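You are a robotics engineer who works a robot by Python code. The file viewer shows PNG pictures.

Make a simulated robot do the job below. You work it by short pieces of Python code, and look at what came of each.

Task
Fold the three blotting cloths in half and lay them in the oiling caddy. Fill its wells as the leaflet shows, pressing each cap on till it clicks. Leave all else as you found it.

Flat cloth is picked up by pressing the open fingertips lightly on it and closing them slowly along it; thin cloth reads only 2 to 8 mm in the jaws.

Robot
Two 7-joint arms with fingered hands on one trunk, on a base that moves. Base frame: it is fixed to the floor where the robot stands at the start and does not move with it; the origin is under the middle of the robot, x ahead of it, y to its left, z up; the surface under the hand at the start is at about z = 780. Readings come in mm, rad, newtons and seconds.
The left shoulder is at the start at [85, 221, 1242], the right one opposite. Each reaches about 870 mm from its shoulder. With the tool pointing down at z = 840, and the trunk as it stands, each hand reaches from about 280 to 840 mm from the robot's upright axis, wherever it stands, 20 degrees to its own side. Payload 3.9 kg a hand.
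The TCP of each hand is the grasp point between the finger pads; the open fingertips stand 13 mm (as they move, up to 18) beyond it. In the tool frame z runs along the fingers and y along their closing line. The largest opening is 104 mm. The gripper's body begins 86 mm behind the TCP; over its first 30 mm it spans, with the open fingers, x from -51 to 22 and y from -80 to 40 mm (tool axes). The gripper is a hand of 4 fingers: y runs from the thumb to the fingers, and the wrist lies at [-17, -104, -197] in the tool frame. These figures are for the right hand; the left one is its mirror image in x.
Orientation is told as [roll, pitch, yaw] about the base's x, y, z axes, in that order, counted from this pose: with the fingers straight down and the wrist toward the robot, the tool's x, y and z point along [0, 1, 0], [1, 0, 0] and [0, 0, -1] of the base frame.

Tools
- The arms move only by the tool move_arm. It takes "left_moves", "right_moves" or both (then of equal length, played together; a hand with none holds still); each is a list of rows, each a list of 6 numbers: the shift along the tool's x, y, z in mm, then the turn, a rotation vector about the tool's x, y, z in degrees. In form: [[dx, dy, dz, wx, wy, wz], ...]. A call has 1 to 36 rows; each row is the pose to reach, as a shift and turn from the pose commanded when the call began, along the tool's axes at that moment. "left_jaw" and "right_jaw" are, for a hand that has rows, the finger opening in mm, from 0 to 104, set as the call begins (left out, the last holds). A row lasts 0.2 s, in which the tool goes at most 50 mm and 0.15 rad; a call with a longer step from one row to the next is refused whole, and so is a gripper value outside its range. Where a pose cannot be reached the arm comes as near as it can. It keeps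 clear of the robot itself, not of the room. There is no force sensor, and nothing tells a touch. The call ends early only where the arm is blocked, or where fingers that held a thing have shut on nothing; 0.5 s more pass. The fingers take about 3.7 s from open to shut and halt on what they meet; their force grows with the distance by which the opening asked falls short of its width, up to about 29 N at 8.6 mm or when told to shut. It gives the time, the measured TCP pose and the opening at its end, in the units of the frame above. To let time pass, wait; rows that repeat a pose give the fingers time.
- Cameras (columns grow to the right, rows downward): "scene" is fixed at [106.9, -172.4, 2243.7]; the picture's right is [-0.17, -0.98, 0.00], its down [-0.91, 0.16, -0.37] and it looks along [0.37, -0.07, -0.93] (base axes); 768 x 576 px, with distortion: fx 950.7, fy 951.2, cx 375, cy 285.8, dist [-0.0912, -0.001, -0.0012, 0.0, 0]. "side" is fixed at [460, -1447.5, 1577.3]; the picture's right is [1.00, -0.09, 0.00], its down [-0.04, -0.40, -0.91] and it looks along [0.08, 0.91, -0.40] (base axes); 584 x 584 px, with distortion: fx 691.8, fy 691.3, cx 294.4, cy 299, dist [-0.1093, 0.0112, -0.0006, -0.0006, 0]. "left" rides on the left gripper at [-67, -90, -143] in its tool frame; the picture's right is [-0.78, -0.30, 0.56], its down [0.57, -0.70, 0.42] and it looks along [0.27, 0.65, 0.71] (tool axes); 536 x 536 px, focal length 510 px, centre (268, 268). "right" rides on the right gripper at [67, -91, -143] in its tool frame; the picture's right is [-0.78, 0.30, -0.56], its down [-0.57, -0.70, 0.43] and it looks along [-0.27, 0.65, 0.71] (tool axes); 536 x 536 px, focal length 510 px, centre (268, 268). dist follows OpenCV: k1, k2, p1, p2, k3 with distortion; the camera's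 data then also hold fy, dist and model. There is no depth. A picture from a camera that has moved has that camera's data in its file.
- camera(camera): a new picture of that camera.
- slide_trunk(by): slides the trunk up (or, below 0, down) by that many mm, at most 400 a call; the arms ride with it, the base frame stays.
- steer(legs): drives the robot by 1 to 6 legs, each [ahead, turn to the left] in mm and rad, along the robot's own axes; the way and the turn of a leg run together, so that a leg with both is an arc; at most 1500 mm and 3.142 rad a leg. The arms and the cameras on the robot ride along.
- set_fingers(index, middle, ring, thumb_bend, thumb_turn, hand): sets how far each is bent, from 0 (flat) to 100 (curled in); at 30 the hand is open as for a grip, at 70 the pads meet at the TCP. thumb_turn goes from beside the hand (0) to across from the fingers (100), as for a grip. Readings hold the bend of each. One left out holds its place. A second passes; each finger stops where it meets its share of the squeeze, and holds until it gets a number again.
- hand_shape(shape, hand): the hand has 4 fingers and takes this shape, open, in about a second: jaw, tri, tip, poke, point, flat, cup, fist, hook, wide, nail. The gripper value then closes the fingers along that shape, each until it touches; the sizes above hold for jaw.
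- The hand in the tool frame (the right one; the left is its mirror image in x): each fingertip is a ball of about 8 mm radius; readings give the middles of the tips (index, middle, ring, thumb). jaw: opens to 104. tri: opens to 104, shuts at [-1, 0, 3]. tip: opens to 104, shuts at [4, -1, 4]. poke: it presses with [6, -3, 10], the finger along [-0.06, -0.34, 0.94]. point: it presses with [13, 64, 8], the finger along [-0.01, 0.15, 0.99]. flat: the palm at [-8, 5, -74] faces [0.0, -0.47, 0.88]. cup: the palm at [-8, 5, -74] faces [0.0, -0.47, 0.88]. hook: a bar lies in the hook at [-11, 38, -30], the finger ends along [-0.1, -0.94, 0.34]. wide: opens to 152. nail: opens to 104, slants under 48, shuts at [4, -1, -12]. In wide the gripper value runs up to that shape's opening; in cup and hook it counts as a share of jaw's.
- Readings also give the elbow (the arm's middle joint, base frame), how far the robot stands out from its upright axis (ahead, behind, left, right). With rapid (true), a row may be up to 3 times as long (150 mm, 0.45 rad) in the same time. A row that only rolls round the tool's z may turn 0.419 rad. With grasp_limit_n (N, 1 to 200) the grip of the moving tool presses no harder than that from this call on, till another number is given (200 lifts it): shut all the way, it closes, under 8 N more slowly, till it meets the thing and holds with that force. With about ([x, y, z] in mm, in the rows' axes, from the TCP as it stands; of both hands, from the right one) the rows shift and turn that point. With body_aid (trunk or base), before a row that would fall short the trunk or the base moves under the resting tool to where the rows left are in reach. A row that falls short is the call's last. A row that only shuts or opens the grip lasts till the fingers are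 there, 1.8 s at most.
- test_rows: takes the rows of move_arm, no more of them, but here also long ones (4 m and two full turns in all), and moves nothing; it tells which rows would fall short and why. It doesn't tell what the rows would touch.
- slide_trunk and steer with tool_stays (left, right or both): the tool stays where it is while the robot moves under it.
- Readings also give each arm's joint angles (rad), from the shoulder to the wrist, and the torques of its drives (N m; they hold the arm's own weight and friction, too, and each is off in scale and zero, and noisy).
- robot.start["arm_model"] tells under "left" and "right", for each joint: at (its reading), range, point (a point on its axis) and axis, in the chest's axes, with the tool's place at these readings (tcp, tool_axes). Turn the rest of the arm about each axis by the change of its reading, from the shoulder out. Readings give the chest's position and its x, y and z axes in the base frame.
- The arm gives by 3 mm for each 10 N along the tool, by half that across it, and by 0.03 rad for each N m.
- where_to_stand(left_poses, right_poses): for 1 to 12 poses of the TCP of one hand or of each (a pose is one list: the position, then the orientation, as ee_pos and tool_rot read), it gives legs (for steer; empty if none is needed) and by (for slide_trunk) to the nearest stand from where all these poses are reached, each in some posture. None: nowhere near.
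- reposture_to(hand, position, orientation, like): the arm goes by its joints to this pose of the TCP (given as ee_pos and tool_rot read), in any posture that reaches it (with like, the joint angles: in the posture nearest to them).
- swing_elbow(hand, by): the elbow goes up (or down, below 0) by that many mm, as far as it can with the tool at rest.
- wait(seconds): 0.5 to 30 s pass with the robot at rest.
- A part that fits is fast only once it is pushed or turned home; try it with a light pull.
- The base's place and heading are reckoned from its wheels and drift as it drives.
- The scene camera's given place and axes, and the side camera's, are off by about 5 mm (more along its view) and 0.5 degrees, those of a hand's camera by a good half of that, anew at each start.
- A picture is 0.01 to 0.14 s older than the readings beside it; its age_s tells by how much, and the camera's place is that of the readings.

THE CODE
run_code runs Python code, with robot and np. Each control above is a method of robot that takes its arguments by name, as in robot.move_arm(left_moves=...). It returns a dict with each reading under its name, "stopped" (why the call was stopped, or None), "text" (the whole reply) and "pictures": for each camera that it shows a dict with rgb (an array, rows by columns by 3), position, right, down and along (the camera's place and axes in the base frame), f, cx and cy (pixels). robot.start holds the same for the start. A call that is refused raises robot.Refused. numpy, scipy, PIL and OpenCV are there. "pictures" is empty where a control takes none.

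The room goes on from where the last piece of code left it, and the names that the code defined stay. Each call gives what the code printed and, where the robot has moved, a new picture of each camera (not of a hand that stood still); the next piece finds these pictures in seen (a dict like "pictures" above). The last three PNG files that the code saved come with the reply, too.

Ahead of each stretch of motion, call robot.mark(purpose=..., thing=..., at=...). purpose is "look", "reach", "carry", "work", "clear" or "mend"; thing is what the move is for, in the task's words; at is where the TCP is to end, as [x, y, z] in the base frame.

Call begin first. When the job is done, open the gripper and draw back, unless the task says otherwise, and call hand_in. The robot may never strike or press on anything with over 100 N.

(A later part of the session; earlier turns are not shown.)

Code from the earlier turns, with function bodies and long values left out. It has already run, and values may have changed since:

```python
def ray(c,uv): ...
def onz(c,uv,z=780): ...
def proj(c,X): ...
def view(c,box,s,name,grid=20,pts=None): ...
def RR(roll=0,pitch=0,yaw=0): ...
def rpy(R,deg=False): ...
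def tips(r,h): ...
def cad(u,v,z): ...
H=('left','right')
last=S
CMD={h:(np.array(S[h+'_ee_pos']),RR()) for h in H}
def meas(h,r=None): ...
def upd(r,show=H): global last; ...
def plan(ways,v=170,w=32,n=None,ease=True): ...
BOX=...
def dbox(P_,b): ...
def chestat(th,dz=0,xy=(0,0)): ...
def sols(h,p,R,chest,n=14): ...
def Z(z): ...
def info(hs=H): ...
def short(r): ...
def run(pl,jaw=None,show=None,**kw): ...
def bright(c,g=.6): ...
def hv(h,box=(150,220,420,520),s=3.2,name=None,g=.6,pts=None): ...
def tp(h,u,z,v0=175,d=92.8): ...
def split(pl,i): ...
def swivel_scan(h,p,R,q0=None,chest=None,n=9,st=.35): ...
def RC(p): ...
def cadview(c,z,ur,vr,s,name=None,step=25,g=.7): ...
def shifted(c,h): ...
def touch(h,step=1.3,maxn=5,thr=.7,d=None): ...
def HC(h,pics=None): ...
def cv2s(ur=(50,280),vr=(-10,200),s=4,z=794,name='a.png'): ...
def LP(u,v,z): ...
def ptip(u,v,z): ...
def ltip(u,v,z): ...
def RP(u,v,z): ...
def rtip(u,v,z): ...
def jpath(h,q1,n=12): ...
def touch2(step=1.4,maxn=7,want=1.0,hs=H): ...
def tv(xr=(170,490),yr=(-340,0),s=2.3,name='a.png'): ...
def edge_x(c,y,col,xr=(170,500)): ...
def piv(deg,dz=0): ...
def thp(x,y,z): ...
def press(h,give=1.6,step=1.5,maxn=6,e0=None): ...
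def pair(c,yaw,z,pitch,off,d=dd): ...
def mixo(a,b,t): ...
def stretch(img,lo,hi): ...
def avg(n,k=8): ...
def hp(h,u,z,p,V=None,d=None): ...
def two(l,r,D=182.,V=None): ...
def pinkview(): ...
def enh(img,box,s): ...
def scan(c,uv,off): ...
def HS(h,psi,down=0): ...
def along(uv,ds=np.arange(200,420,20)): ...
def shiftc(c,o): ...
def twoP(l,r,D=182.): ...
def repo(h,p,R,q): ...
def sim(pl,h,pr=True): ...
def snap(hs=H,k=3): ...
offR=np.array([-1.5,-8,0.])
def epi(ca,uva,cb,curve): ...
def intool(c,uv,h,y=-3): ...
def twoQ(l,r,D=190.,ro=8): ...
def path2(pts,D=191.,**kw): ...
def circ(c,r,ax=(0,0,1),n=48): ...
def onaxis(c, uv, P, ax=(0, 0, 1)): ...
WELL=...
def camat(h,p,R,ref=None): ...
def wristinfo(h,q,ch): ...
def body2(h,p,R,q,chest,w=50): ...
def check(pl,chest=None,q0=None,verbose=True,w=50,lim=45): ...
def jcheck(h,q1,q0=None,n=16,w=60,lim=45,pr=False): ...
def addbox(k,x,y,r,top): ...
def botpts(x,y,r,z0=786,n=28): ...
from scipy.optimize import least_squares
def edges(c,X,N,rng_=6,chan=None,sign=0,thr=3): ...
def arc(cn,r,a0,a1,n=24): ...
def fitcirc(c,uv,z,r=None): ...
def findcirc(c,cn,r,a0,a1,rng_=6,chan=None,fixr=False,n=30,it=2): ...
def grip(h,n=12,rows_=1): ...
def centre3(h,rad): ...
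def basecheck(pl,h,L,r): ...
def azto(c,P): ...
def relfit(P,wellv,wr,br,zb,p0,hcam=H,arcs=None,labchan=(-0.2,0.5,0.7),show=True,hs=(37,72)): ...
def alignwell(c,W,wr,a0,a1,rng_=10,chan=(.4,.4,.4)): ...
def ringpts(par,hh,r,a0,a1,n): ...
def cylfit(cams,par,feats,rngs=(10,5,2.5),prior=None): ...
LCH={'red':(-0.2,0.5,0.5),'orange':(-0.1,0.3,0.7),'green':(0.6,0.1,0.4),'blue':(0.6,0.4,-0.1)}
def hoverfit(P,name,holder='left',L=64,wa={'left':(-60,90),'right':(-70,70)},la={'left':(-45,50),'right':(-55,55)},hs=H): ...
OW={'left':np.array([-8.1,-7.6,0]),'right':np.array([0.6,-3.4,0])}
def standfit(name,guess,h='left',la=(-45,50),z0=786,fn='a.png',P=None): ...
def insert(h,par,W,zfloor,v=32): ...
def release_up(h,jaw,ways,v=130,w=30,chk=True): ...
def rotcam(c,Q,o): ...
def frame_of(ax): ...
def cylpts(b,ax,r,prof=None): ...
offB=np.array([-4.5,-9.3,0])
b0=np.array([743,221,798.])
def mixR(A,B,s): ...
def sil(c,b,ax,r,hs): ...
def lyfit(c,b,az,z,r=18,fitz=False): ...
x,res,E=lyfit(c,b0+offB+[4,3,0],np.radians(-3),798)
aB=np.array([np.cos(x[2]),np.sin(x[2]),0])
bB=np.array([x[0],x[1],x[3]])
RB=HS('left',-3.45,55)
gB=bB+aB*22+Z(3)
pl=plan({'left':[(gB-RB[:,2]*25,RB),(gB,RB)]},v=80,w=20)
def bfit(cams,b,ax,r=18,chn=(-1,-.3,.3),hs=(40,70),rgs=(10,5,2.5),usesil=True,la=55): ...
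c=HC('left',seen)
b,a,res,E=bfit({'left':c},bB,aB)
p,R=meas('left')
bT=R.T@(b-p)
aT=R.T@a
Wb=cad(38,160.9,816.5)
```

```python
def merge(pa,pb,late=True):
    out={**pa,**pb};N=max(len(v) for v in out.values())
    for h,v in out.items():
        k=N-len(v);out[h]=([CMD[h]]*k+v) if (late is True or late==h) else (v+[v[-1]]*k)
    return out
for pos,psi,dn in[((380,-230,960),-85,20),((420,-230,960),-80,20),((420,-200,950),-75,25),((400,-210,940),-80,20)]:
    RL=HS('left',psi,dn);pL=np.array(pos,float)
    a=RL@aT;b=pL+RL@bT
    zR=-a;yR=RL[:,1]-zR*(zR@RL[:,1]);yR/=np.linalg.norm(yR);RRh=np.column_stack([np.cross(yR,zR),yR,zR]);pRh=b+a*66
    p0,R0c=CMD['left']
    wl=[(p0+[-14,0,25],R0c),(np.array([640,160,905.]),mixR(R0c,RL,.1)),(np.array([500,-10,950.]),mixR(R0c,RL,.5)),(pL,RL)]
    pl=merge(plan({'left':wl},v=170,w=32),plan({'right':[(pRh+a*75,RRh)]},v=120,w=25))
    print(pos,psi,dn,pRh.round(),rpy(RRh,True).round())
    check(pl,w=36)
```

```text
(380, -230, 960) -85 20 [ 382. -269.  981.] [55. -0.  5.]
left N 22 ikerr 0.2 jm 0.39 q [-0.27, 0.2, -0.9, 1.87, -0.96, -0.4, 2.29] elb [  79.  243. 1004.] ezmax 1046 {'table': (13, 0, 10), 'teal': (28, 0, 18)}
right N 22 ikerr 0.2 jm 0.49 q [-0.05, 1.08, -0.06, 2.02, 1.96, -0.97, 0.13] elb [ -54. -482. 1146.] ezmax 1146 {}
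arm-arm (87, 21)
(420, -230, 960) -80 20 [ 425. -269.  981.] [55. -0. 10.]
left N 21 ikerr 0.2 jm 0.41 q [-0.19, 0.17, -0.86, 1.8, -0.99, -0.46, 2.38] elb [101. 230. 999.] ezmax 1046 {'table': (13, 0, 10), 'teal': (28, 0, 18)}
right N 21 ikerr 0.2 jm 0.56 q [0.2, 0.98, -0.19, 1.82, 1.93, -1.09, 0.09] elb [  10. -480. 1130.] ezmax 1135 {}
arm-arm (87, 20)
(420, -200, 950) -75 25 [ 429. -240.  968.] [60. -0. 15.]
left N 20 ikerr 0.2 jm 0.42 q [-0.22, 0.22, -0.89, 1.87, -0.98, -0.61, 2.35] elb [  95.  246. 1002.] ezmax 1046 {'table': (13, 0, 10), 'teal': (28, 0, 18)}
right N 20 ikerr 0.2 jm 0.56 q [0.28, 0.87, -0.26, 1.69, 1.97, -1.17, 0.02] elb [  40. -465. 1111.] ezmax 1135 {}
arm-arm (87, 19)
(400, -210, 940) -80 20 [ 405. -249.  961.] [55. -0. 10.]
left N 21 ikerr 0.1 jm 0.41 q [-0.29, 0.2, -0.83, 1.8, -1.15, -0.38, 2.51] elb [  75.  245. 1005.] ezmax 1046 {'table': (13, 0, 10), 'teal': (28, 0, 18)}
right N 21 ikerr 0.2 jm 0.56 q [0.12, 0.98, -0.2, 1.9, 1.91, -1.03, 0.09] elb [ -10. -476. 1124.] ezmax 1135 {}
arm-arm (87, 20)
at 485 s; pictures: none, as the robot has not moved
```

```python
RL=HS('left',-80,20);pL=np.array([420,-215,945.])
a=RL@aT;b=pL+RL@bT
def Rfor(a,yref):
    zR=-a;yR=yref-zR*(zR@yref);yR/=np.linalg.norm(yR);return np.column_stack([np.cross(yR,zR),yR,zR])
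RRh=Rfor(a,RL[:,1]);pRh=b+a*66
p0,R0c=CMD['left']
wl=[(p0+[-14,0,25],R0c),(np.array([640,160,905.]),mixR(R0c,RL,.1)),(np.array([500,-10,950.]),mixR(R0c,RL,.5)),(pL,RL)]
pl=merge(plan({'left':wl},v=150,w=30),plan({'right':[(pRh+a*70,RRh)]},v=120,w=25))
check(pl,w=36)
robot.mark(purpose='carry',thing='blue bottle',at=[float(x) for x in pL])
r=robot.hand_shape(shape='tri',hand='right');upd(r,[])
r=run(pl,jaw={'right':58})
info()
P41=snap()
```

```text
left N 23 ikerr 0.2 jm 0.41 q [-0.24, 0.19, -0.82, 1.79, -1.05, -0.39, 2.44] elb [  92.  238. 1001.] ezmax 1047 {'table': (12, 0, 10), 'teal': (27, 0, 18)}
right N 23 ikerr 0.2 jm 0.56 q [0.19, 0.95, -0.23, 1.84, 1.89, -1.05, 0.1] elb [   9. -475. 1122.] ezmax 1135 {}
arm-arm (82, 22)
t=491.4 left [ 419.9 -214.9  944.4] [-70.02   0.11  10.08] w 29.1 err [-0.1  0.1 -0.6] 0.14 elb [100.9, 243.9, 1000.9]
t=491.4 right [ 434.7 -309.9 1006.1] [54.77 -0.17  9.68] w 58.3 err [-0.19  0.24 -0.35] 0.14 elb [8.0, -476.0, 1123.0]
left [[-8.8, 21.5, 3.6], [10.9, 21.4, 3.7], [30.3, -4.9, -64.1], [-1.4, -24.8, 3.1]] [60.0, 60.0, 100.0, 59.0, 100.0] tq [4.94, -5.0, 0.05, 9.74, -0.81, 0.55, -0.11]
right [[9.8, 36.3, 3.9], [-11.1, 36.6, 4.5], [-29.9, -7.4, -53.7], [0.3, -37.1, 2.4]] [47.0, 48.0, 95.0, 48.0, 99.0] tq [15.61, 7.95, 9.14, 4.96, 0.44, 0.33, 0.05]
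at 491 s; pictures: scene, right, left, side
```

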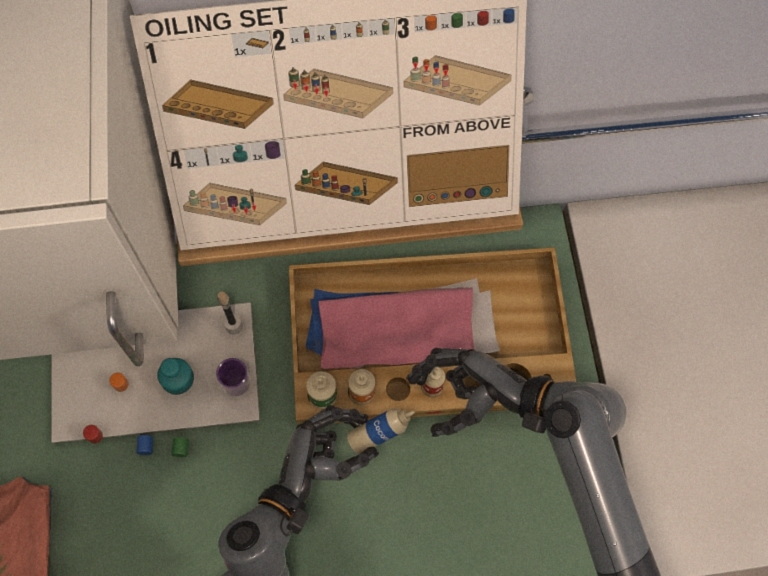

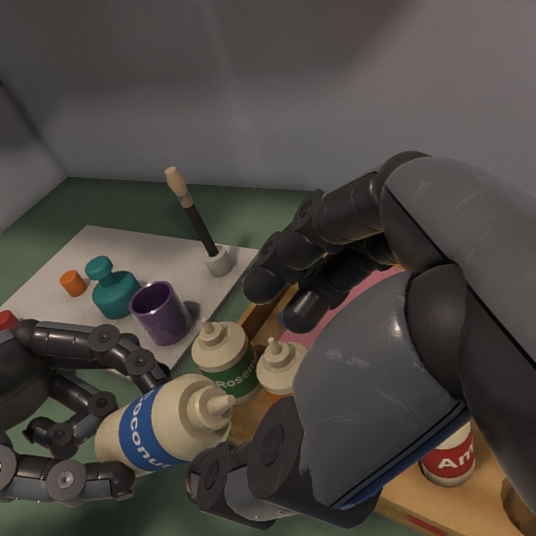

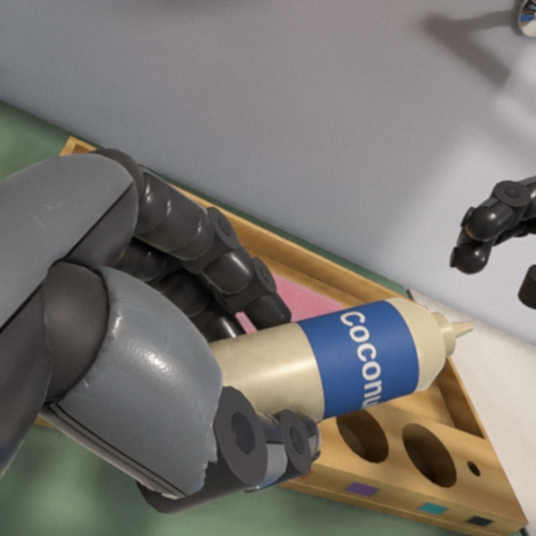

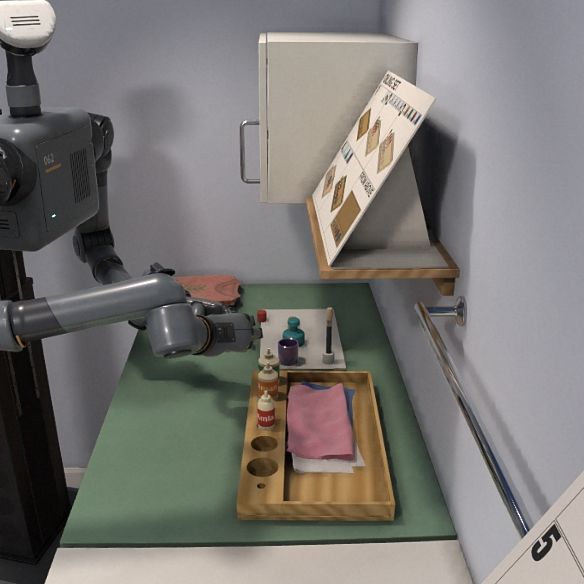

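```python
cl=HC('left',P41);cr=HC('right',P41)
p,R=meas('left')
bl,al,res,El=bfit({'left':cl},p+R@bT,R@aT);print(bl,al,res,R.T@(bl-p),R.T@al)
br_,ar,res,Er=bfit({'right':cr},bl,al,rgs=(12,6,3,2),hs=(42,72),la=45);print(br_,ar,res)
view(bright(cr,.7),(60,330,290,520),4,'a.png',20,np.vstack([Er['right'],proj(cr,cylpts(br_,ar,18))]))
view(bright(cr,.7),(60,330,290,520),4,'b.png',20,proj(cr,cylpts(bl,al,18)))
pr,Rr=meas('right');print(Rr.T@(br_-pr),Rr.T@ar,Rr.T@(bl-pr),Rr.T@al)
```

```text
[ 416.22 -200.04  926.51] [ 0.14 -0.82  0.56] [0.44 0.04 0.03 0.25] [22.03 -0.99 -8.25] [-0.81 -0.01  0.59]
[ 414.51 -199.97  925.22] [ 0.15 -0.83  0.54] [0.85 0.46 0.14 0.06]
[ -1.6   -1.66 137.94] [-0.05  0.01 -1.  ] [ -0.75   0.02 136.91] [-0.02  0.   -1.  ]
at 491 s; pictures: a.png, b.png
```

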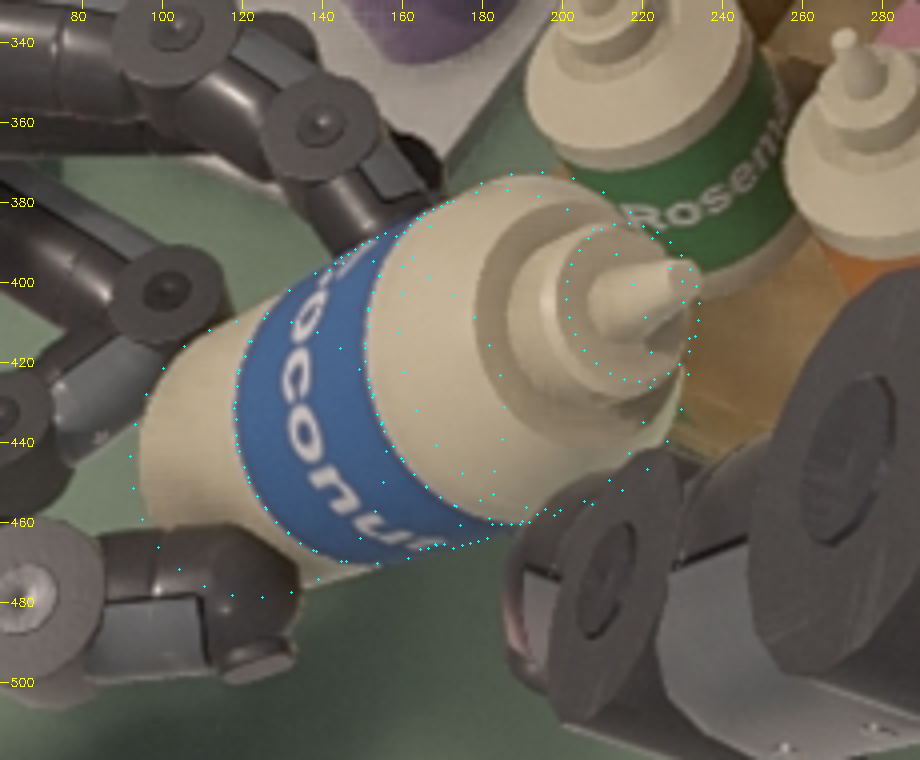

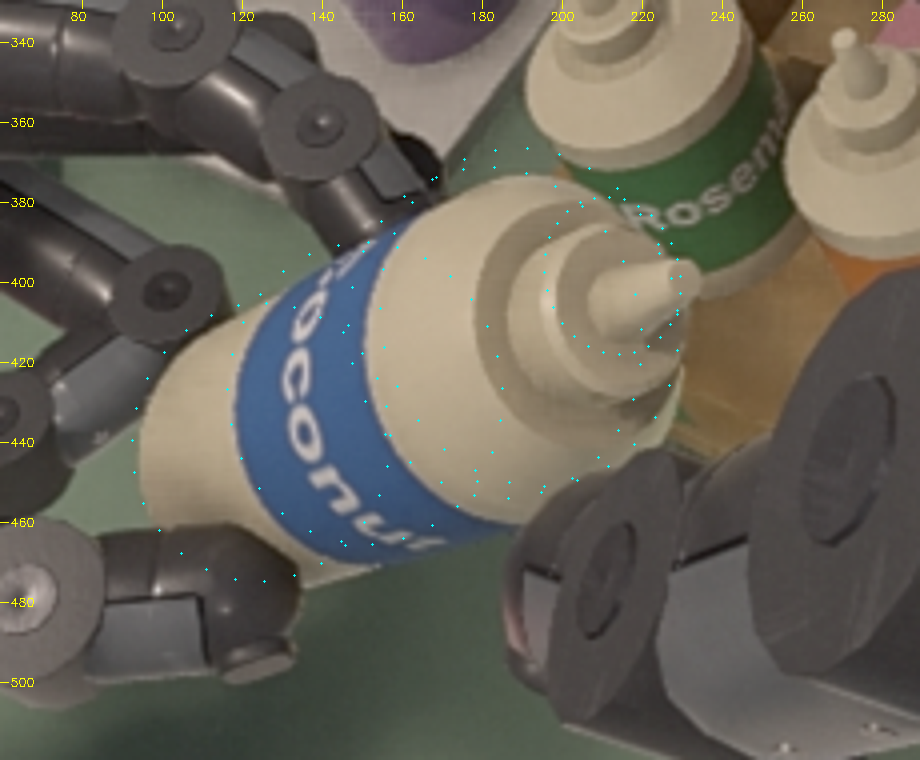

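```python
am=(al+ar)/2;am/=np.linalg.norm(am)
RRh=Rfor(am,Rr[:,1]);gR=br_+ar*66+RRh@[0.5,1,0]+(CMD['right'][0]-pr)
robot.mark(purpose='reach',thing='blue bottle',at=[float(x) for x in gR])
pl=plan({'right':[(gR+am*40,RRh),(gR,RRh)]},v=80,w=15)
check(pl,w=58)
run(pl)
r=grip('right',12)
info(['left']);print(centre3('right',18))
```

```text
right N 7 ikerr 0.1 jm 0.62 q [0.14, 0.88, -0.35, 1.89, 1.8, -0.93, 0.1] elb [   4. -459. 1100.] ezmax 1121 {}
arm-arm (12, 6)
t=493.1 right [ 425.1 -254.5  961.3] [56.67  0.   10.08] w 58.3 err [-0.59 -0.02 -0.21] 0.09 elb [2.9, -457.1, 1099.2]
t=495.2 right [ 425.3 -254.6  961.2] [56.67  0.   10.08] w 27.0 err [-0.39 -0.12 -0.31] 0.09 elb [2.9, -457.1, 1099.2]
right [[9.3, 21.0, 3.6], [-11.1, 19.7, 3.8], [-30.0, -7.1, -58.7], [0.1, -24.1, 3.2]] [60.0, 60.0, 99.0, 60.0, 100.0] tq [15.26, 6.76, 7.9, 5.87, 0.32, 0.22, 0.08]
left [[-9.0, 20.0, 3.7], [10.9, 21.4, 3.7], [30.3, -4.9, -64.1], [1.2, -24.8, 2.8]] [61.0, 60.0, 100.0, 60.0, 100.0] tq [3.87, -4.73, 0.45, 8.86, -0.94, 0.54, -0.02]
[ 0.4 -0.7 23.4]
at 495 s; pictures: scene, right, side
```

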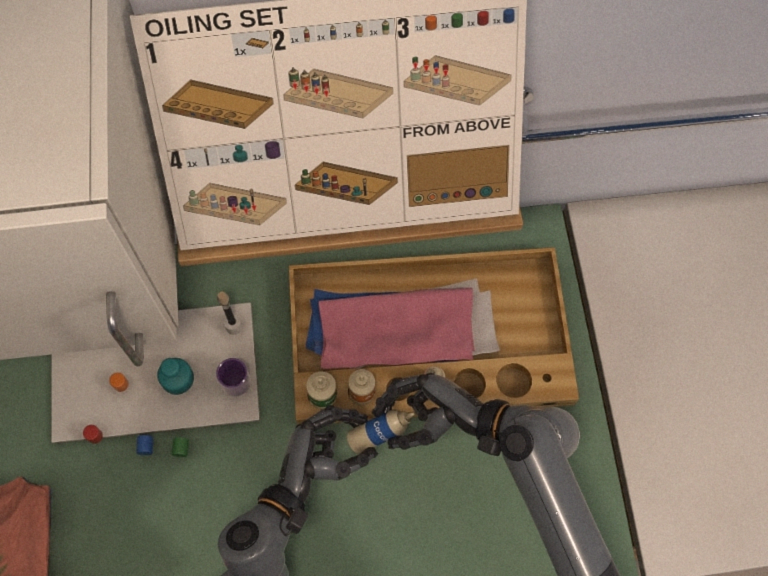

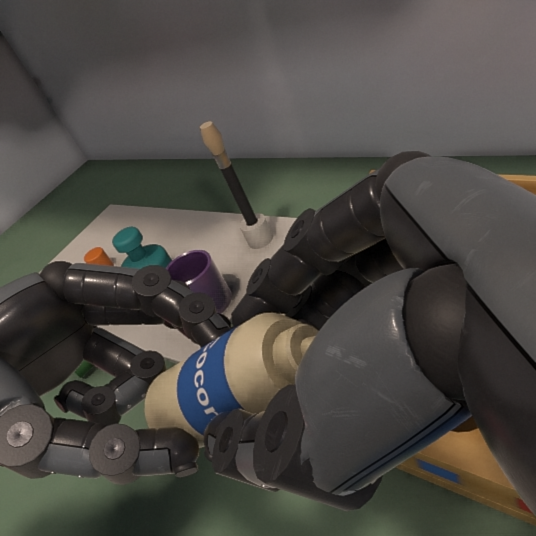

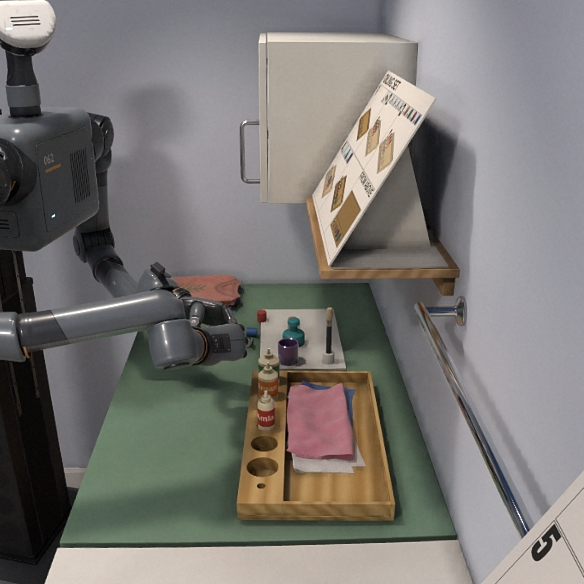

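```python
def lookpose(h,R,X,uv,d):
    m=1 if h=='right' else -1
    al_=np.array([-.27*m,.65,.71]);ri=np.array([-.78,.30*m,-.56*m]);dn=np.array([-.57*m,-.70,.425]);cp=np.array([67*m,-90.5,-143])
    v=al_+ri*(uv[0]-268)/510+dn*(uv[1]-268)/510;v/=np.linalg.norm(v)
    return np.array(X)-R@(cp+v*d)
pLc,RLc=CMD['left'];pRc,RRc=CMD['right']
Rh=RR(0,0,15);ph=Wb+[-1.5,-8,0]+Z(10+65)
wr=[(pRc+am*25,RRc),(np.array([490,-280,935.]),RR(15,0,14)),(ph+Z(12),Rh),(ph,Rh)]
plr=plan({'right':wr},v=120,w=28)
for s in(.2,.35,.5):
  for uv,d in[((420,330),330),((440,380),330),((440,380),370)]:
    Rv=mixR(RLc,RR(0,0,-20),s);pv=lookpose('left',Rv,Wb+[-6,-8,20],uv,d)
    print(s,uv,d,pv.round(),rpy(Rv,True).round(),(pv+Rv@[-67,-90,-143]).round())
```

```text
0.2 (420, 330) 330 [ 435. -150.  889.] [-56.  -3.   4.] [ 332.  -76. 1019.]
0.2 (440, 380) 330 [ 462. -142.  903.] [-56.  -3.   4.] [ 359.  -68. 1033.]
0.2 (440, 380) 370 [ 444. -115.  926.] [-56.  -3.   4.] [ 341.  -41. 1057.]
0.35 (420, 330) 330 [ 443. -157.  912.] [-46.  -4.  -0.] [ 343. -101. 1053.]
0.35 (440, 380) 330 [ 471. -153.  928.] [-46.  -4.  -0.] [ 370.  -98. 1068.]
0.35 (440, 380) 370 [ 454. -130.  956.] [-46.  -4.  -0.] [ 353.  -75. 1097.]
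0.5 (420, 330) 330 [ 450. -169.  934.] [-35.  -5.  -5.] [ 351. -133. 1082.]
0.5 (440, 380) 330 [ 478. -170.  950.] [-35.  -5.  -5.] [ 378. -134. 1098.]
0.5 (440, 380) 370 [ 462. -152.  982.] [-35.  -5.  -5.] [ 362. -116. 1130.]
at 495 s; pictures: none, as the robot has not moved
```

```python
Rv=RR(-52,-3,12);pv=lookpose('left',Rv,Wb+[-6,-8,20],(430,345),335);print(pv,pv+Rv@[-67,-90,-143])
z=RLc[:,2]
a1={'left':[(pLc-z*d,RLc) for d in(0,0,1,4,12)],'right':[CMD['right']]*5}
CMD['left']=a1['left'][-1]
pll=plan({'left':[(pLc-z*35,RLc),(pv,Rv)]},v=90,w=22,ease=False)
p2=merge(pll,{'right':[CMD['right']]+plr['right']},late=False)
CMD['left']=(pLc,RLc)
pl={h:a1[h]+p2[h] for h in H}
check(pl,w=45)
# bottle clearance
for p,R in pl['right'][5:]:
    B=np.array([p+R@[0,0,s] for s in(64,50,30,10)])-offR
    print(p.round(),{k:round(float((dbox(B,b_)).min()-18)) for k,b_ in BOX.items() if dbox(B,b_).min()<45})
```

```text
[ 423.48 -157.09  905.44] [ 313.5  -107.44 1041.37]
left N 20 ikerr 0.2 jm 0.52 q [-0.16, 0.4, -0.93, 1.92, -0.8, -0.74, 2.19] elb [ 127.  289. 1011.] ezmax 1014 {'w_gr': (43, 10, 10)}
right N 20 ikerr 0.1 jm 0.55 q [0.46, 0.81, -0.83, 1.84, 0.63, -0.92, 0.41] elb [  87. -450. 1106.] ezmax 1128 {'w_red': (24, 19, 11), 'wn_red': (28, 19, 15), 'w_or': (13, 19, 9), 'wn_or': (29, 17, 9)}
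arm-arm (10, 0)
[ 426. -254.  962.] {}
[ 427. -262.  967.] {}
[ 429. -275.  975.] {}
[ 434. -276.  974.] {}
[ 441. -277.  972.] {}
[ 448. -278.  967.] {}
[ 457. -278.  962.] {}
[ 466. -278.  955.] {'w_or': 26}
[ 475. -279.  948.] {'w_or': 13}
[ 484. -279.  941.] {'w_or': 5, 'wn_or': 23}
[ 492. -280.  933.] {'w_or': 3, 'wn_or': 21}
[ 503. -284.  923.] {'caddy': 25, 'w_or': 9, 'wn_or': 24}
[ 511. -287.  911.] {'caddy': 12, 'w_red': 23, 'w_or': 18}
[ 512. -287.  900.] {'caddy': 1, 'w_red': 21, 'w_or': 21}
[ 512. -287.  891.] {'caddy': -8, 'w_red': 21, 'w_or': 21}
at 495 s; pictures: none, as the robot has not moved
```

```python
wr=[(pRc+am*25,RRc),(np.array([462,-289,945.]),RR(14,0,14)),(ph+[-4,0,14],Rh),(ph,Rh)]
plr=plan({'right':wr},v=120,w=28)
CMD['left']=a1['left'][-1]
p2=merge(pll,{'right':[CMD['right']]+plr['right']},late=False)
CMD['left']=(pLc,RLc)
pl={h:a1[h]+p2[h] for h in H}
check(pl,w=45)
mn=99
for p,R in pl['right'][5:]:
    B=np.array([p+R@[0,0,s] for s in(64,50,30,10)])-offR
    mn=min(mn,dbox(B,BOX['w_or']).min()-18,dbox(B,BOX['w_red']).min()-18)
    print(p.round(),B[0].round(),end=';')
print(mn)
assert mn>10
THING='blue bottle'
robot.mark(purpose='carry',thing=THING,at=[float(x) for x in np.r_[ph[:2],853]])
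r=run(pl,jaw={'left':56})
info(['right'])
P42=snap()
```

```text
left N 20 ikerr 0.2 jm 0.52 q [-0.16, 0.4, -0.93, 1.92, -0.8, -0.74, 2.19] elb [ 127.  289. 1011.] ezmax 1014 {'w_gr': (43, 10, 10)}
right N 20 ikerr 0.2 jm 0.46 q [0.45, 0.8, -0.82, 1.84, 0.63, -0.93, 0.41] elb [  86. -449. 1105.] ezmax 1136 {'w_red': (24, 19, 11), 'wn_red': (28, 19, 15), 'w_or': (13, 19, 9), 'wn_or': (28, 17, 9)}
arm-arm (10, 0)
[ 426. -254.  962.] [ 418. -194.  926.];[ 427. -262.  967.] [ 419. -202.  932.];[ 429. -275.  975.] [ 421. -214.  940.];[ 433. -279.  975.] [ 425. -221.  935.];[ 436. -282.  973.] [ 429. -229.  929.];[ 439. -284.  970.] [ 432. -236.  922.];[ 442. -286.  967.] [ 436. -242.  914.];[ 446. -288.  962.] [ 441. -249.  906.];[ 451. -288.  957.] [ 446. -255.  898.];[ 456. -289.  950.] [ 453. -261.  890.];[ 464. -289.  943.] [ 462. -267.  881.];[ 483. -288.  931.] [ 482. -272.  867.];[ 503. -287.  913.] [ 504. -277.  849.];[ 510. -287.  899.] [ 512. -279.  835.];[ 512. -287.  892.] [ 514. -279.  828.];19.461502772629444
t=500.7 left [ 423.7 -157.1  905.6] [-52.2   -2.81  11.92] w 55.8 err [ 0.22 -0.01  0.16] 0.29 elb [129.1, 289.9, 1011.1]
t=500.7 right [ 512.5 -287.3  890.7] [ 0.11 -0.17 14.73] w 27.3 err [ 0.26  0.09 -0.8 ] 0.34 elb [84.9, -449.0, 1104.0]
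right [[9.3, 21.0, 3.6], [-11.1, 19.7, 3.8], [-30.2, -4.7, -63.9], [0.1, -24.4, 3.6]] [60.0, 61.0, 100.0, 59.0, 100.0] tq [18.91, 3.81, 8.69, 5.93, -0.88, 0.62, 0.11]
at 501 s; pictures: scene, right, left, side
```

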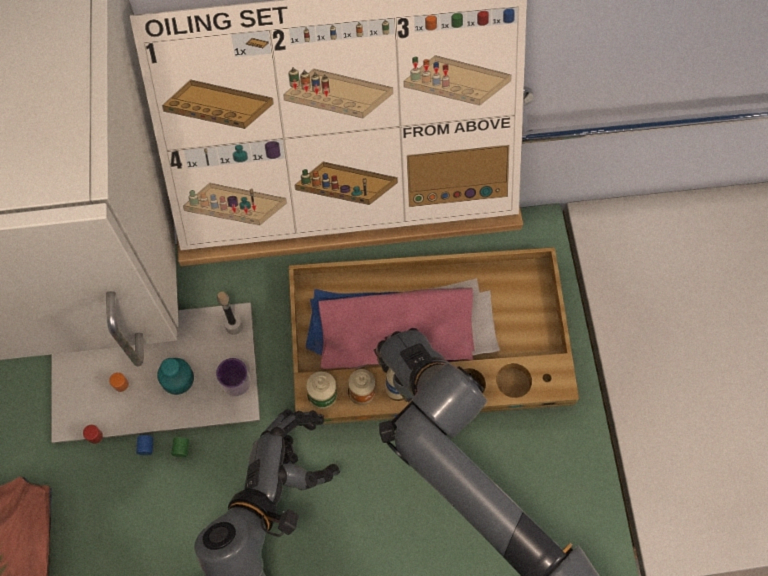

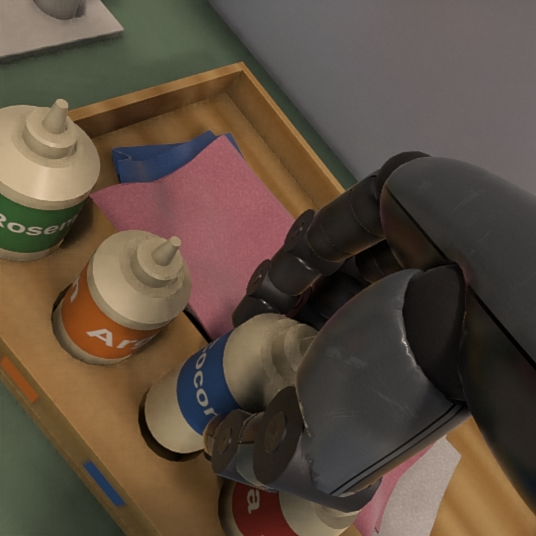

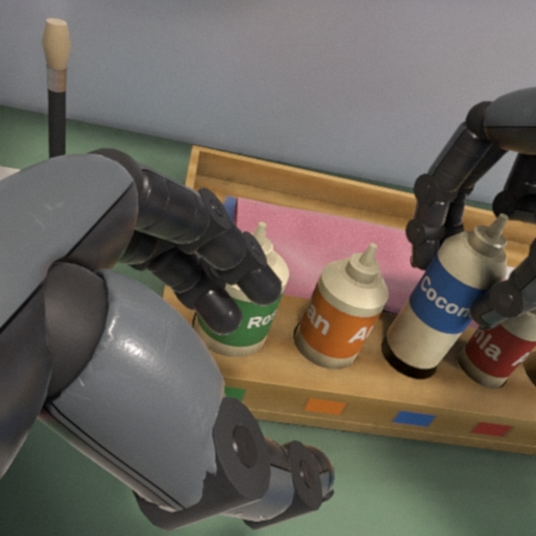

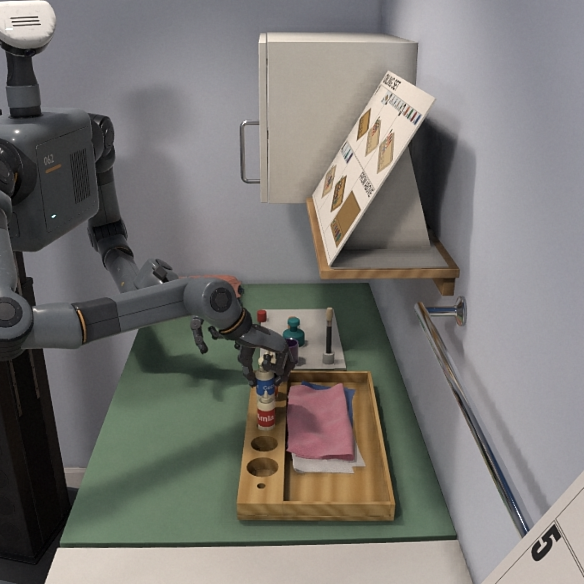

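```python
print(OW,LCH)
OW['left']=np.array([-5.,-5,0]);OW['right']=np.array([-1.5,-6,0])
if 'blue' not in LCH: LCH['blue']=(-1,-.3,.3)
par,W=hoverfit(P42,'blue','right',L=66,wa={'left':(-70,70),'right':(-85,50)},la={'left':(-55,45),'right':(-50,35)})
```

```text
{'left': array([-3.94, -7.77,  0.  ]), 'right': array([ 0.73, -2.79,  0.  ])} {'red': (-0.2, 0.5, 0.5), 'orange': (-0.1, 0.3, 0.7), 'green': (0.6, 0.1, 0.4), 'blue': (0.6, 0.4, -0.1)}
left told-world [  2.3 -12.1   0. ] e 0.11
right told-world [ -0.3 -10.4   0. ] e 0.07
base-well [-1.9  3.   7.2] tilt deg [-1.  -0.7] res [0.21 0.36 0.09 0.06] base in tool [ 0.6 -1.  67. ]
at 501 s; pictures: a.png, b.png
```

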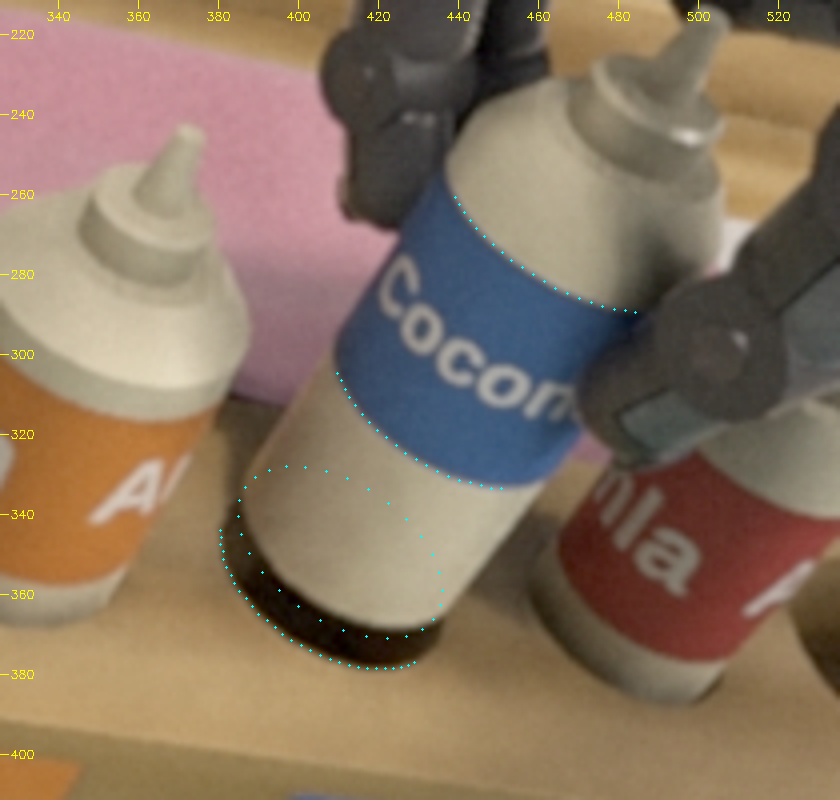

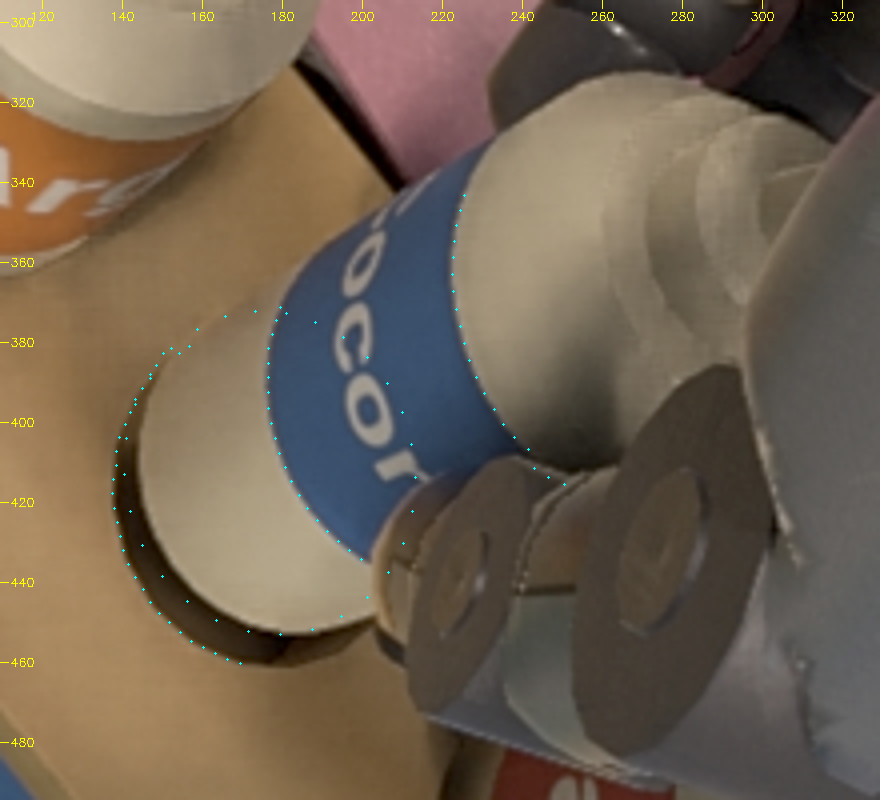

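```python
par,W=hoverfit(P42,'blue','right',L=67,wa={'left':(-70,70),'right':(-38,85)},la={'left':(-55,45),'right':(-50,35)})
```

```text
left told-world [  2.3 -12.1   0. ] e 0.06
right told-world [ -0.3 -10.6   0. ] e 0.09
base-well [-1.9  3.2  7.4] tilt deg [-1.  -0.8] res [0.29 0.4  0.1  0.09] base in tool [ 0.6 -1.  66.8]
at 501 s; pictures: a.png, b.png
```

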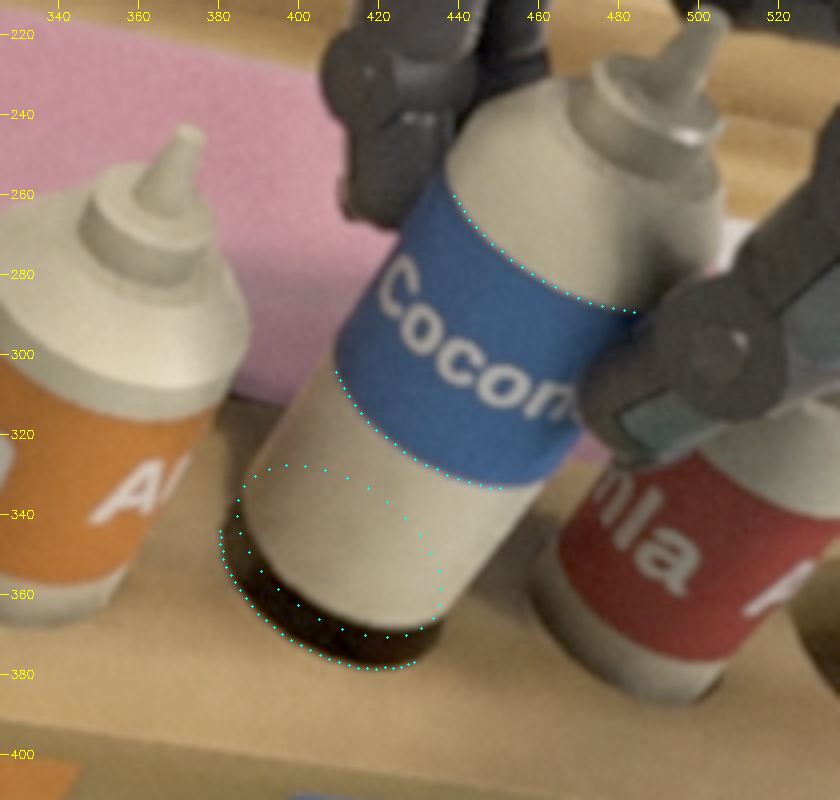

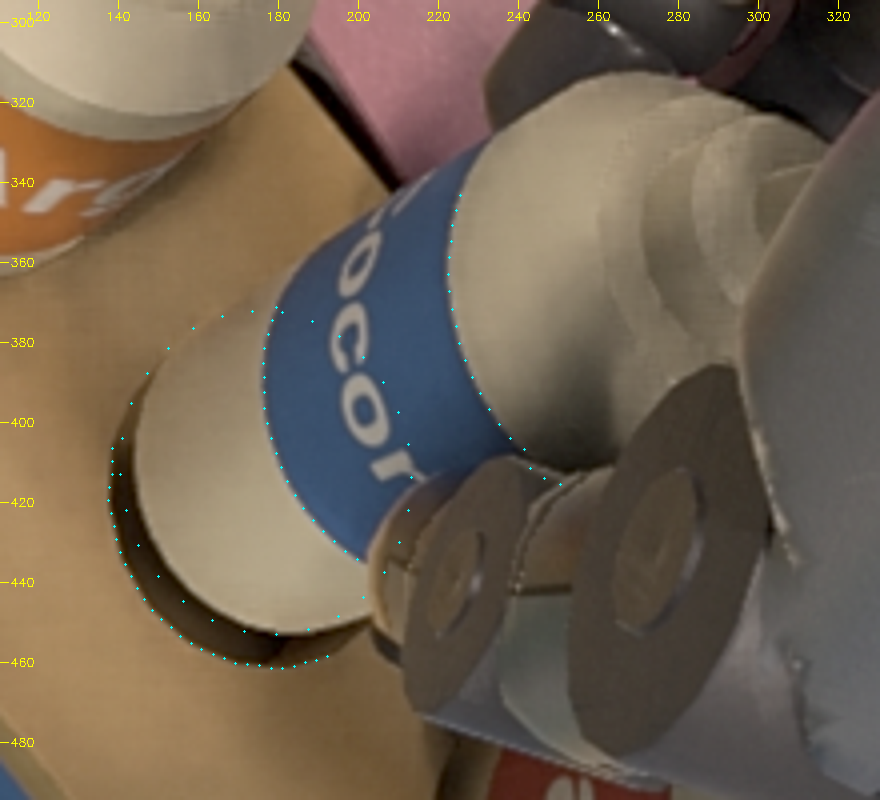

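```python
e=insert('right',par,W,852);print(e)
```

```text
t=502.6 right [ 515.9 -289.4  855.6] [-0.69  1.03 15.18] w 26.4 err [0.54 0.35 3.6 ] 0.34 elb [91.8, -439.0, 1095.1]
right [[9.3, 21.0, 3.6], [-11.1, 19.7, 3.8], [-30.2, -4.7, -63.9], [-0.8, -25.5, 2.9]] [60.0, 61.0, 100.0, 60.0, 100.0] tq [14.5, 3.87, 5.65, 3.88, -0.32, 0.16, 0.07]
3.599999999999909
at 503 s; pictures: scene, right, side
```

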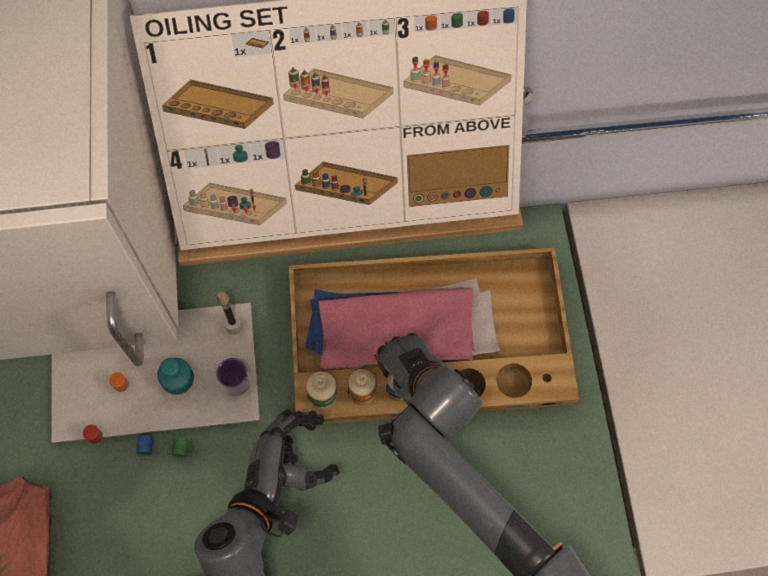

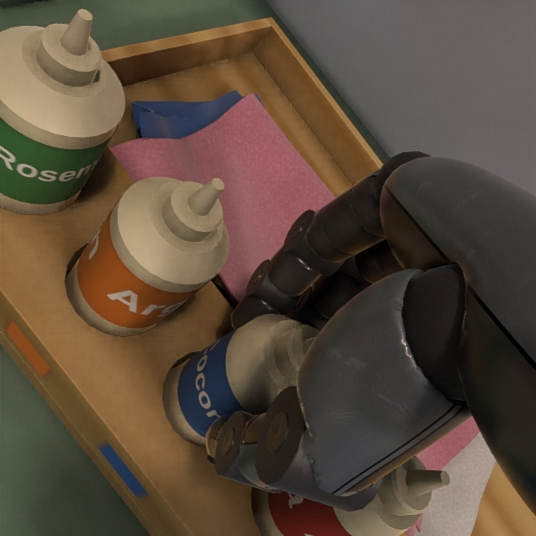

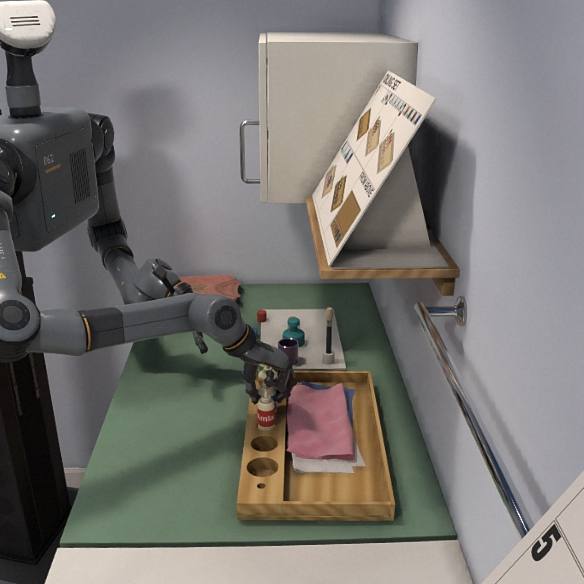

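```python
P43=snap()
view(bright(HC('right',P43),.7),(0,0,260,340),3.5,'a.png',20)
view(bright(HC('left',P43),.7),(200,190,536,420),3.2,'b.png',20)
NK={k:cad(38,WELL[k][0],885) for k in('green','orange','blue','red')}
def pix(h,p,R,X):
    m=1 if h=='right' else -1
    al_=np.array([-.27*m,.65,.71]);ri=np.array([-.78,.30*m,-.56*m]);dn=np.array([-.57*m,-.70,.425]);cp=np.array([67*m,-90.5,-143])
    v=R.T@(np.array(X)-p)-cp;return np.array([268+510*(v@ri)/(v@al_),268+510*(v@dn)/(v@al_),np.linalg.norm(v)]).round()
for p,R in[((400,-500,960),RR(50,-5,12)),((430,-470,930),RR(55,0,20)),((440,-460,900),RR(55,5,20)),((420,-460,890),RR(55,10,15)),((440,-450,880),RR(50,10,25))]:
    p=np.array(p,float);cp=p+R@[67,-90,-143];print(p,rpy(R,True).round(),cp.round(),[pix('right',p,R,X).tolist() for X in NK.values()])
    print('   az/el',[(round(np.degrees(np.arctan2(*(cp-X)[[1,0]]))),round(np.degrees(np.arcsin((cp-X)[2]/np.linalg.norm(cp-X))))) for X in NK.values()])
```

```text
[ 400. -500.  960.] [50. -5. 12.] [ 314. -586. 1095.] [[45.0, 223.0, 518.0], [83.0, 236.0, 468.0], [125.0, 250.0, 422.0], [171.0, 265.0, 383.0]]
   az/el [(-116, 24), (-119, 27), (-123, 30), (-128, 33)]
[ 430. -470.  930.] [55.  0. 20.] [ 372. -575. 1067.] [[83.0, 195.0, 476.0], [117.0, 210.0, 423.0], [157.0, 226.0, 375.0], [202.0, 245.0, 333.0]]
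   az/el [(-110, 22), (-113, 25), (-116, 29), (-119, 33)]
[ 440. -460.  900.] [55.  5. 20.] [ 394. -561. 1044.] [[48.0, 158.0, 449.0], [85.0, 172.0, 395.0], [127.0, 189.0, 345.0], [175.0, 208.0, 301.0]]
   az/el [(-108, 21), (-110, 24), (-113, 28), (-117, 32)]
[ 420. -460.  890.] [55. 10. 15.] [ 378. -553. 1040.] [[15.0, 135.0, 446.0], [57.0, 145.0, 392.0], [105.0, 156.0, 343.0], [160.0, 169.0, 300.0]]
   az/el [(-111, 20), (-113, 23), (-116, 27), (-121, 31)]
[ 440. -450.  880.] [50. 10. 25.] [ 410. -537. 1037.] [[41.0, 74.0, 421.0], [80.0, 95.0, 366.0], [126.0, 120.0, 317.0], [179.0, 148.0, 274.0]]
   az/el [(-107, 21), (-109, 24), (-112, 29), (-116, 34)]
at 503 s; pictures: a.png, b.png
```

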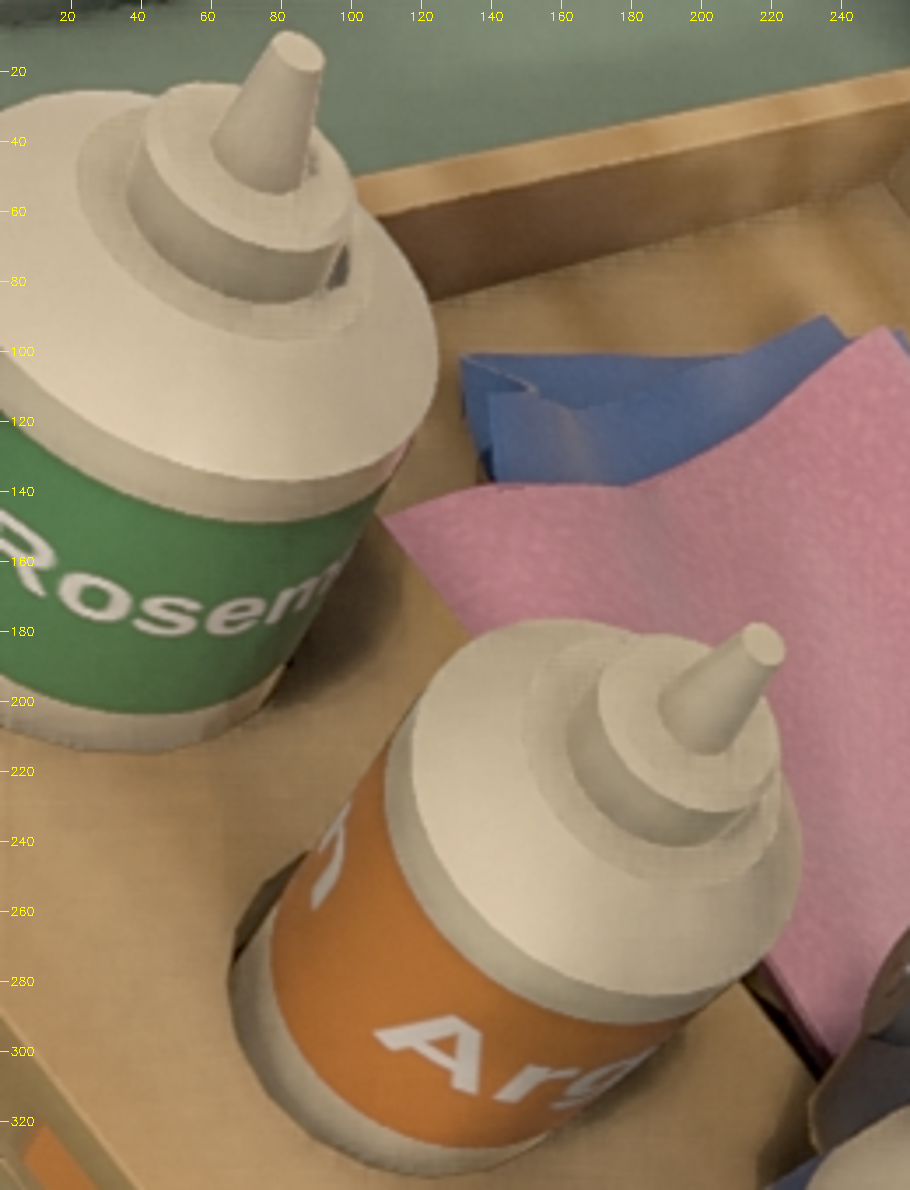

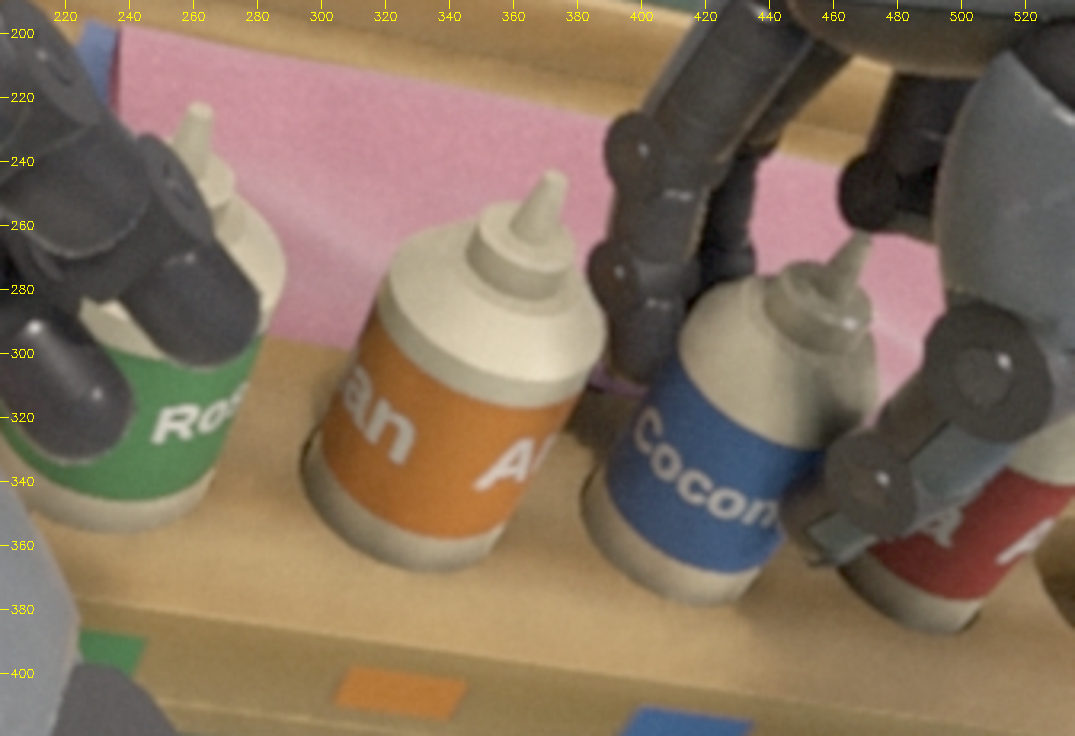

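```python
c=shiftc(HC('right',P43),OW['right'])
def onaxis(c,uv,xy):
    o,v=ray(c,uv);t=((np.array(xy)-o[:2])@v[:2])/(v[:2]@v[:2]);X=o+v*t;return X,np.linalg.norm(X[:2]-xy)
def fitzr(c,pts,xy,z0,r0):
    def f(x):
        P=np.array([onz(c,uv,x[0]) for uv in pts]);return np.linalg.norm(P[:,:2]-xy,axis=1)-x[1]
    o=least_squares(f,[z0,r0]);return o.x.round(1),np.abs(o.fun).max().round(2)
s=3.5;U=lambda L:[(x/s-.5,y/s-.5) for x,y in L]
for nm,tip,top,bot,ring,sh in[('orange',(763,645),[(600,700),(625,765),(700,808),(755,803),(780,765),(620,650),(665,635)],[(568,740),(610,812),(700,845),(745,835)],[(528,720),(560,810),(640,868),(720,880),(770,840)],[(412,760),(460,890),(560,970),(660,993),(760,960),(800,860)]),
    ('green',(299,52),[(148,130),(185,205),(280,250),(335,240),(355,205),(165,92),(215,83)],[(127,185),(160,260),(260,303),(315,292)],[(77,170),(120,270),(200,325),(300,338),(365,300)],[(10,350),(130,440),(280,480),(390,450),(437,360)])]:
    xy=NK[nm][:2];print(nm,onaxis(c,U([tip])[0],xy))
    for n_,L,z0,r0 in[('top',top,882,8),('bot',bot,876,8),('ring',ring,876,12),('sh',sh,866,20)]:
        cn,res=fitcirc(c,np.array(U(L)),z0,None)
        print('  ',n_,fitzr(c,U(L),xy,z0,r0),np.round(cn,1),xy.round(1))
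```

```text
orange (array([ 519.22, -223.44,  895.87]), np.float64(1.1093360370086922))
   top (array([883.1,   8.8]), np.float64(1.36)) [ 520.4 -223.5    8.9] [ 519.1 -222.3]
   bot (array([881.6,  11.9]), np.float64(0.84)) [ 522.1 -223.2   10.5] [ 519.1 -222.3]
   ring (array([878.8,  13.5]), np.float64(1.11)) [ 520.4 -223.3   12.8] [ 519.1 -222.3]
   sh (array([869.6,  20.3]), np.float64(1.14)) [ 521.3 -223.3   20.1] [ 519.1 -222.3]
green (array([ 525.17, -162.65,  895.13]), np.float64(0.7730017266976799))
   top (array([881.9,   8.8]), np.float64(1.01)) [ 525.4 -162.6    8.9] [ 524.8 -162. ]
   bot (array([874.8,   8.7]), np.float64(0.91)) [ 524.3 -163.3    8.7] [ 524.8 -162. ]
   ring (array([875. ,  12.8]), np.float64(0.87)) [ 524.  -163.3   12.5] [ 524.8 -162. ]
   sh (array([868.5,  22.5]), np.float64(0.71)) [ 526.6 -162.1   21.8] [ 524.8 -162. ]
at 503 s; pictures: none, as the robot has not moved
```

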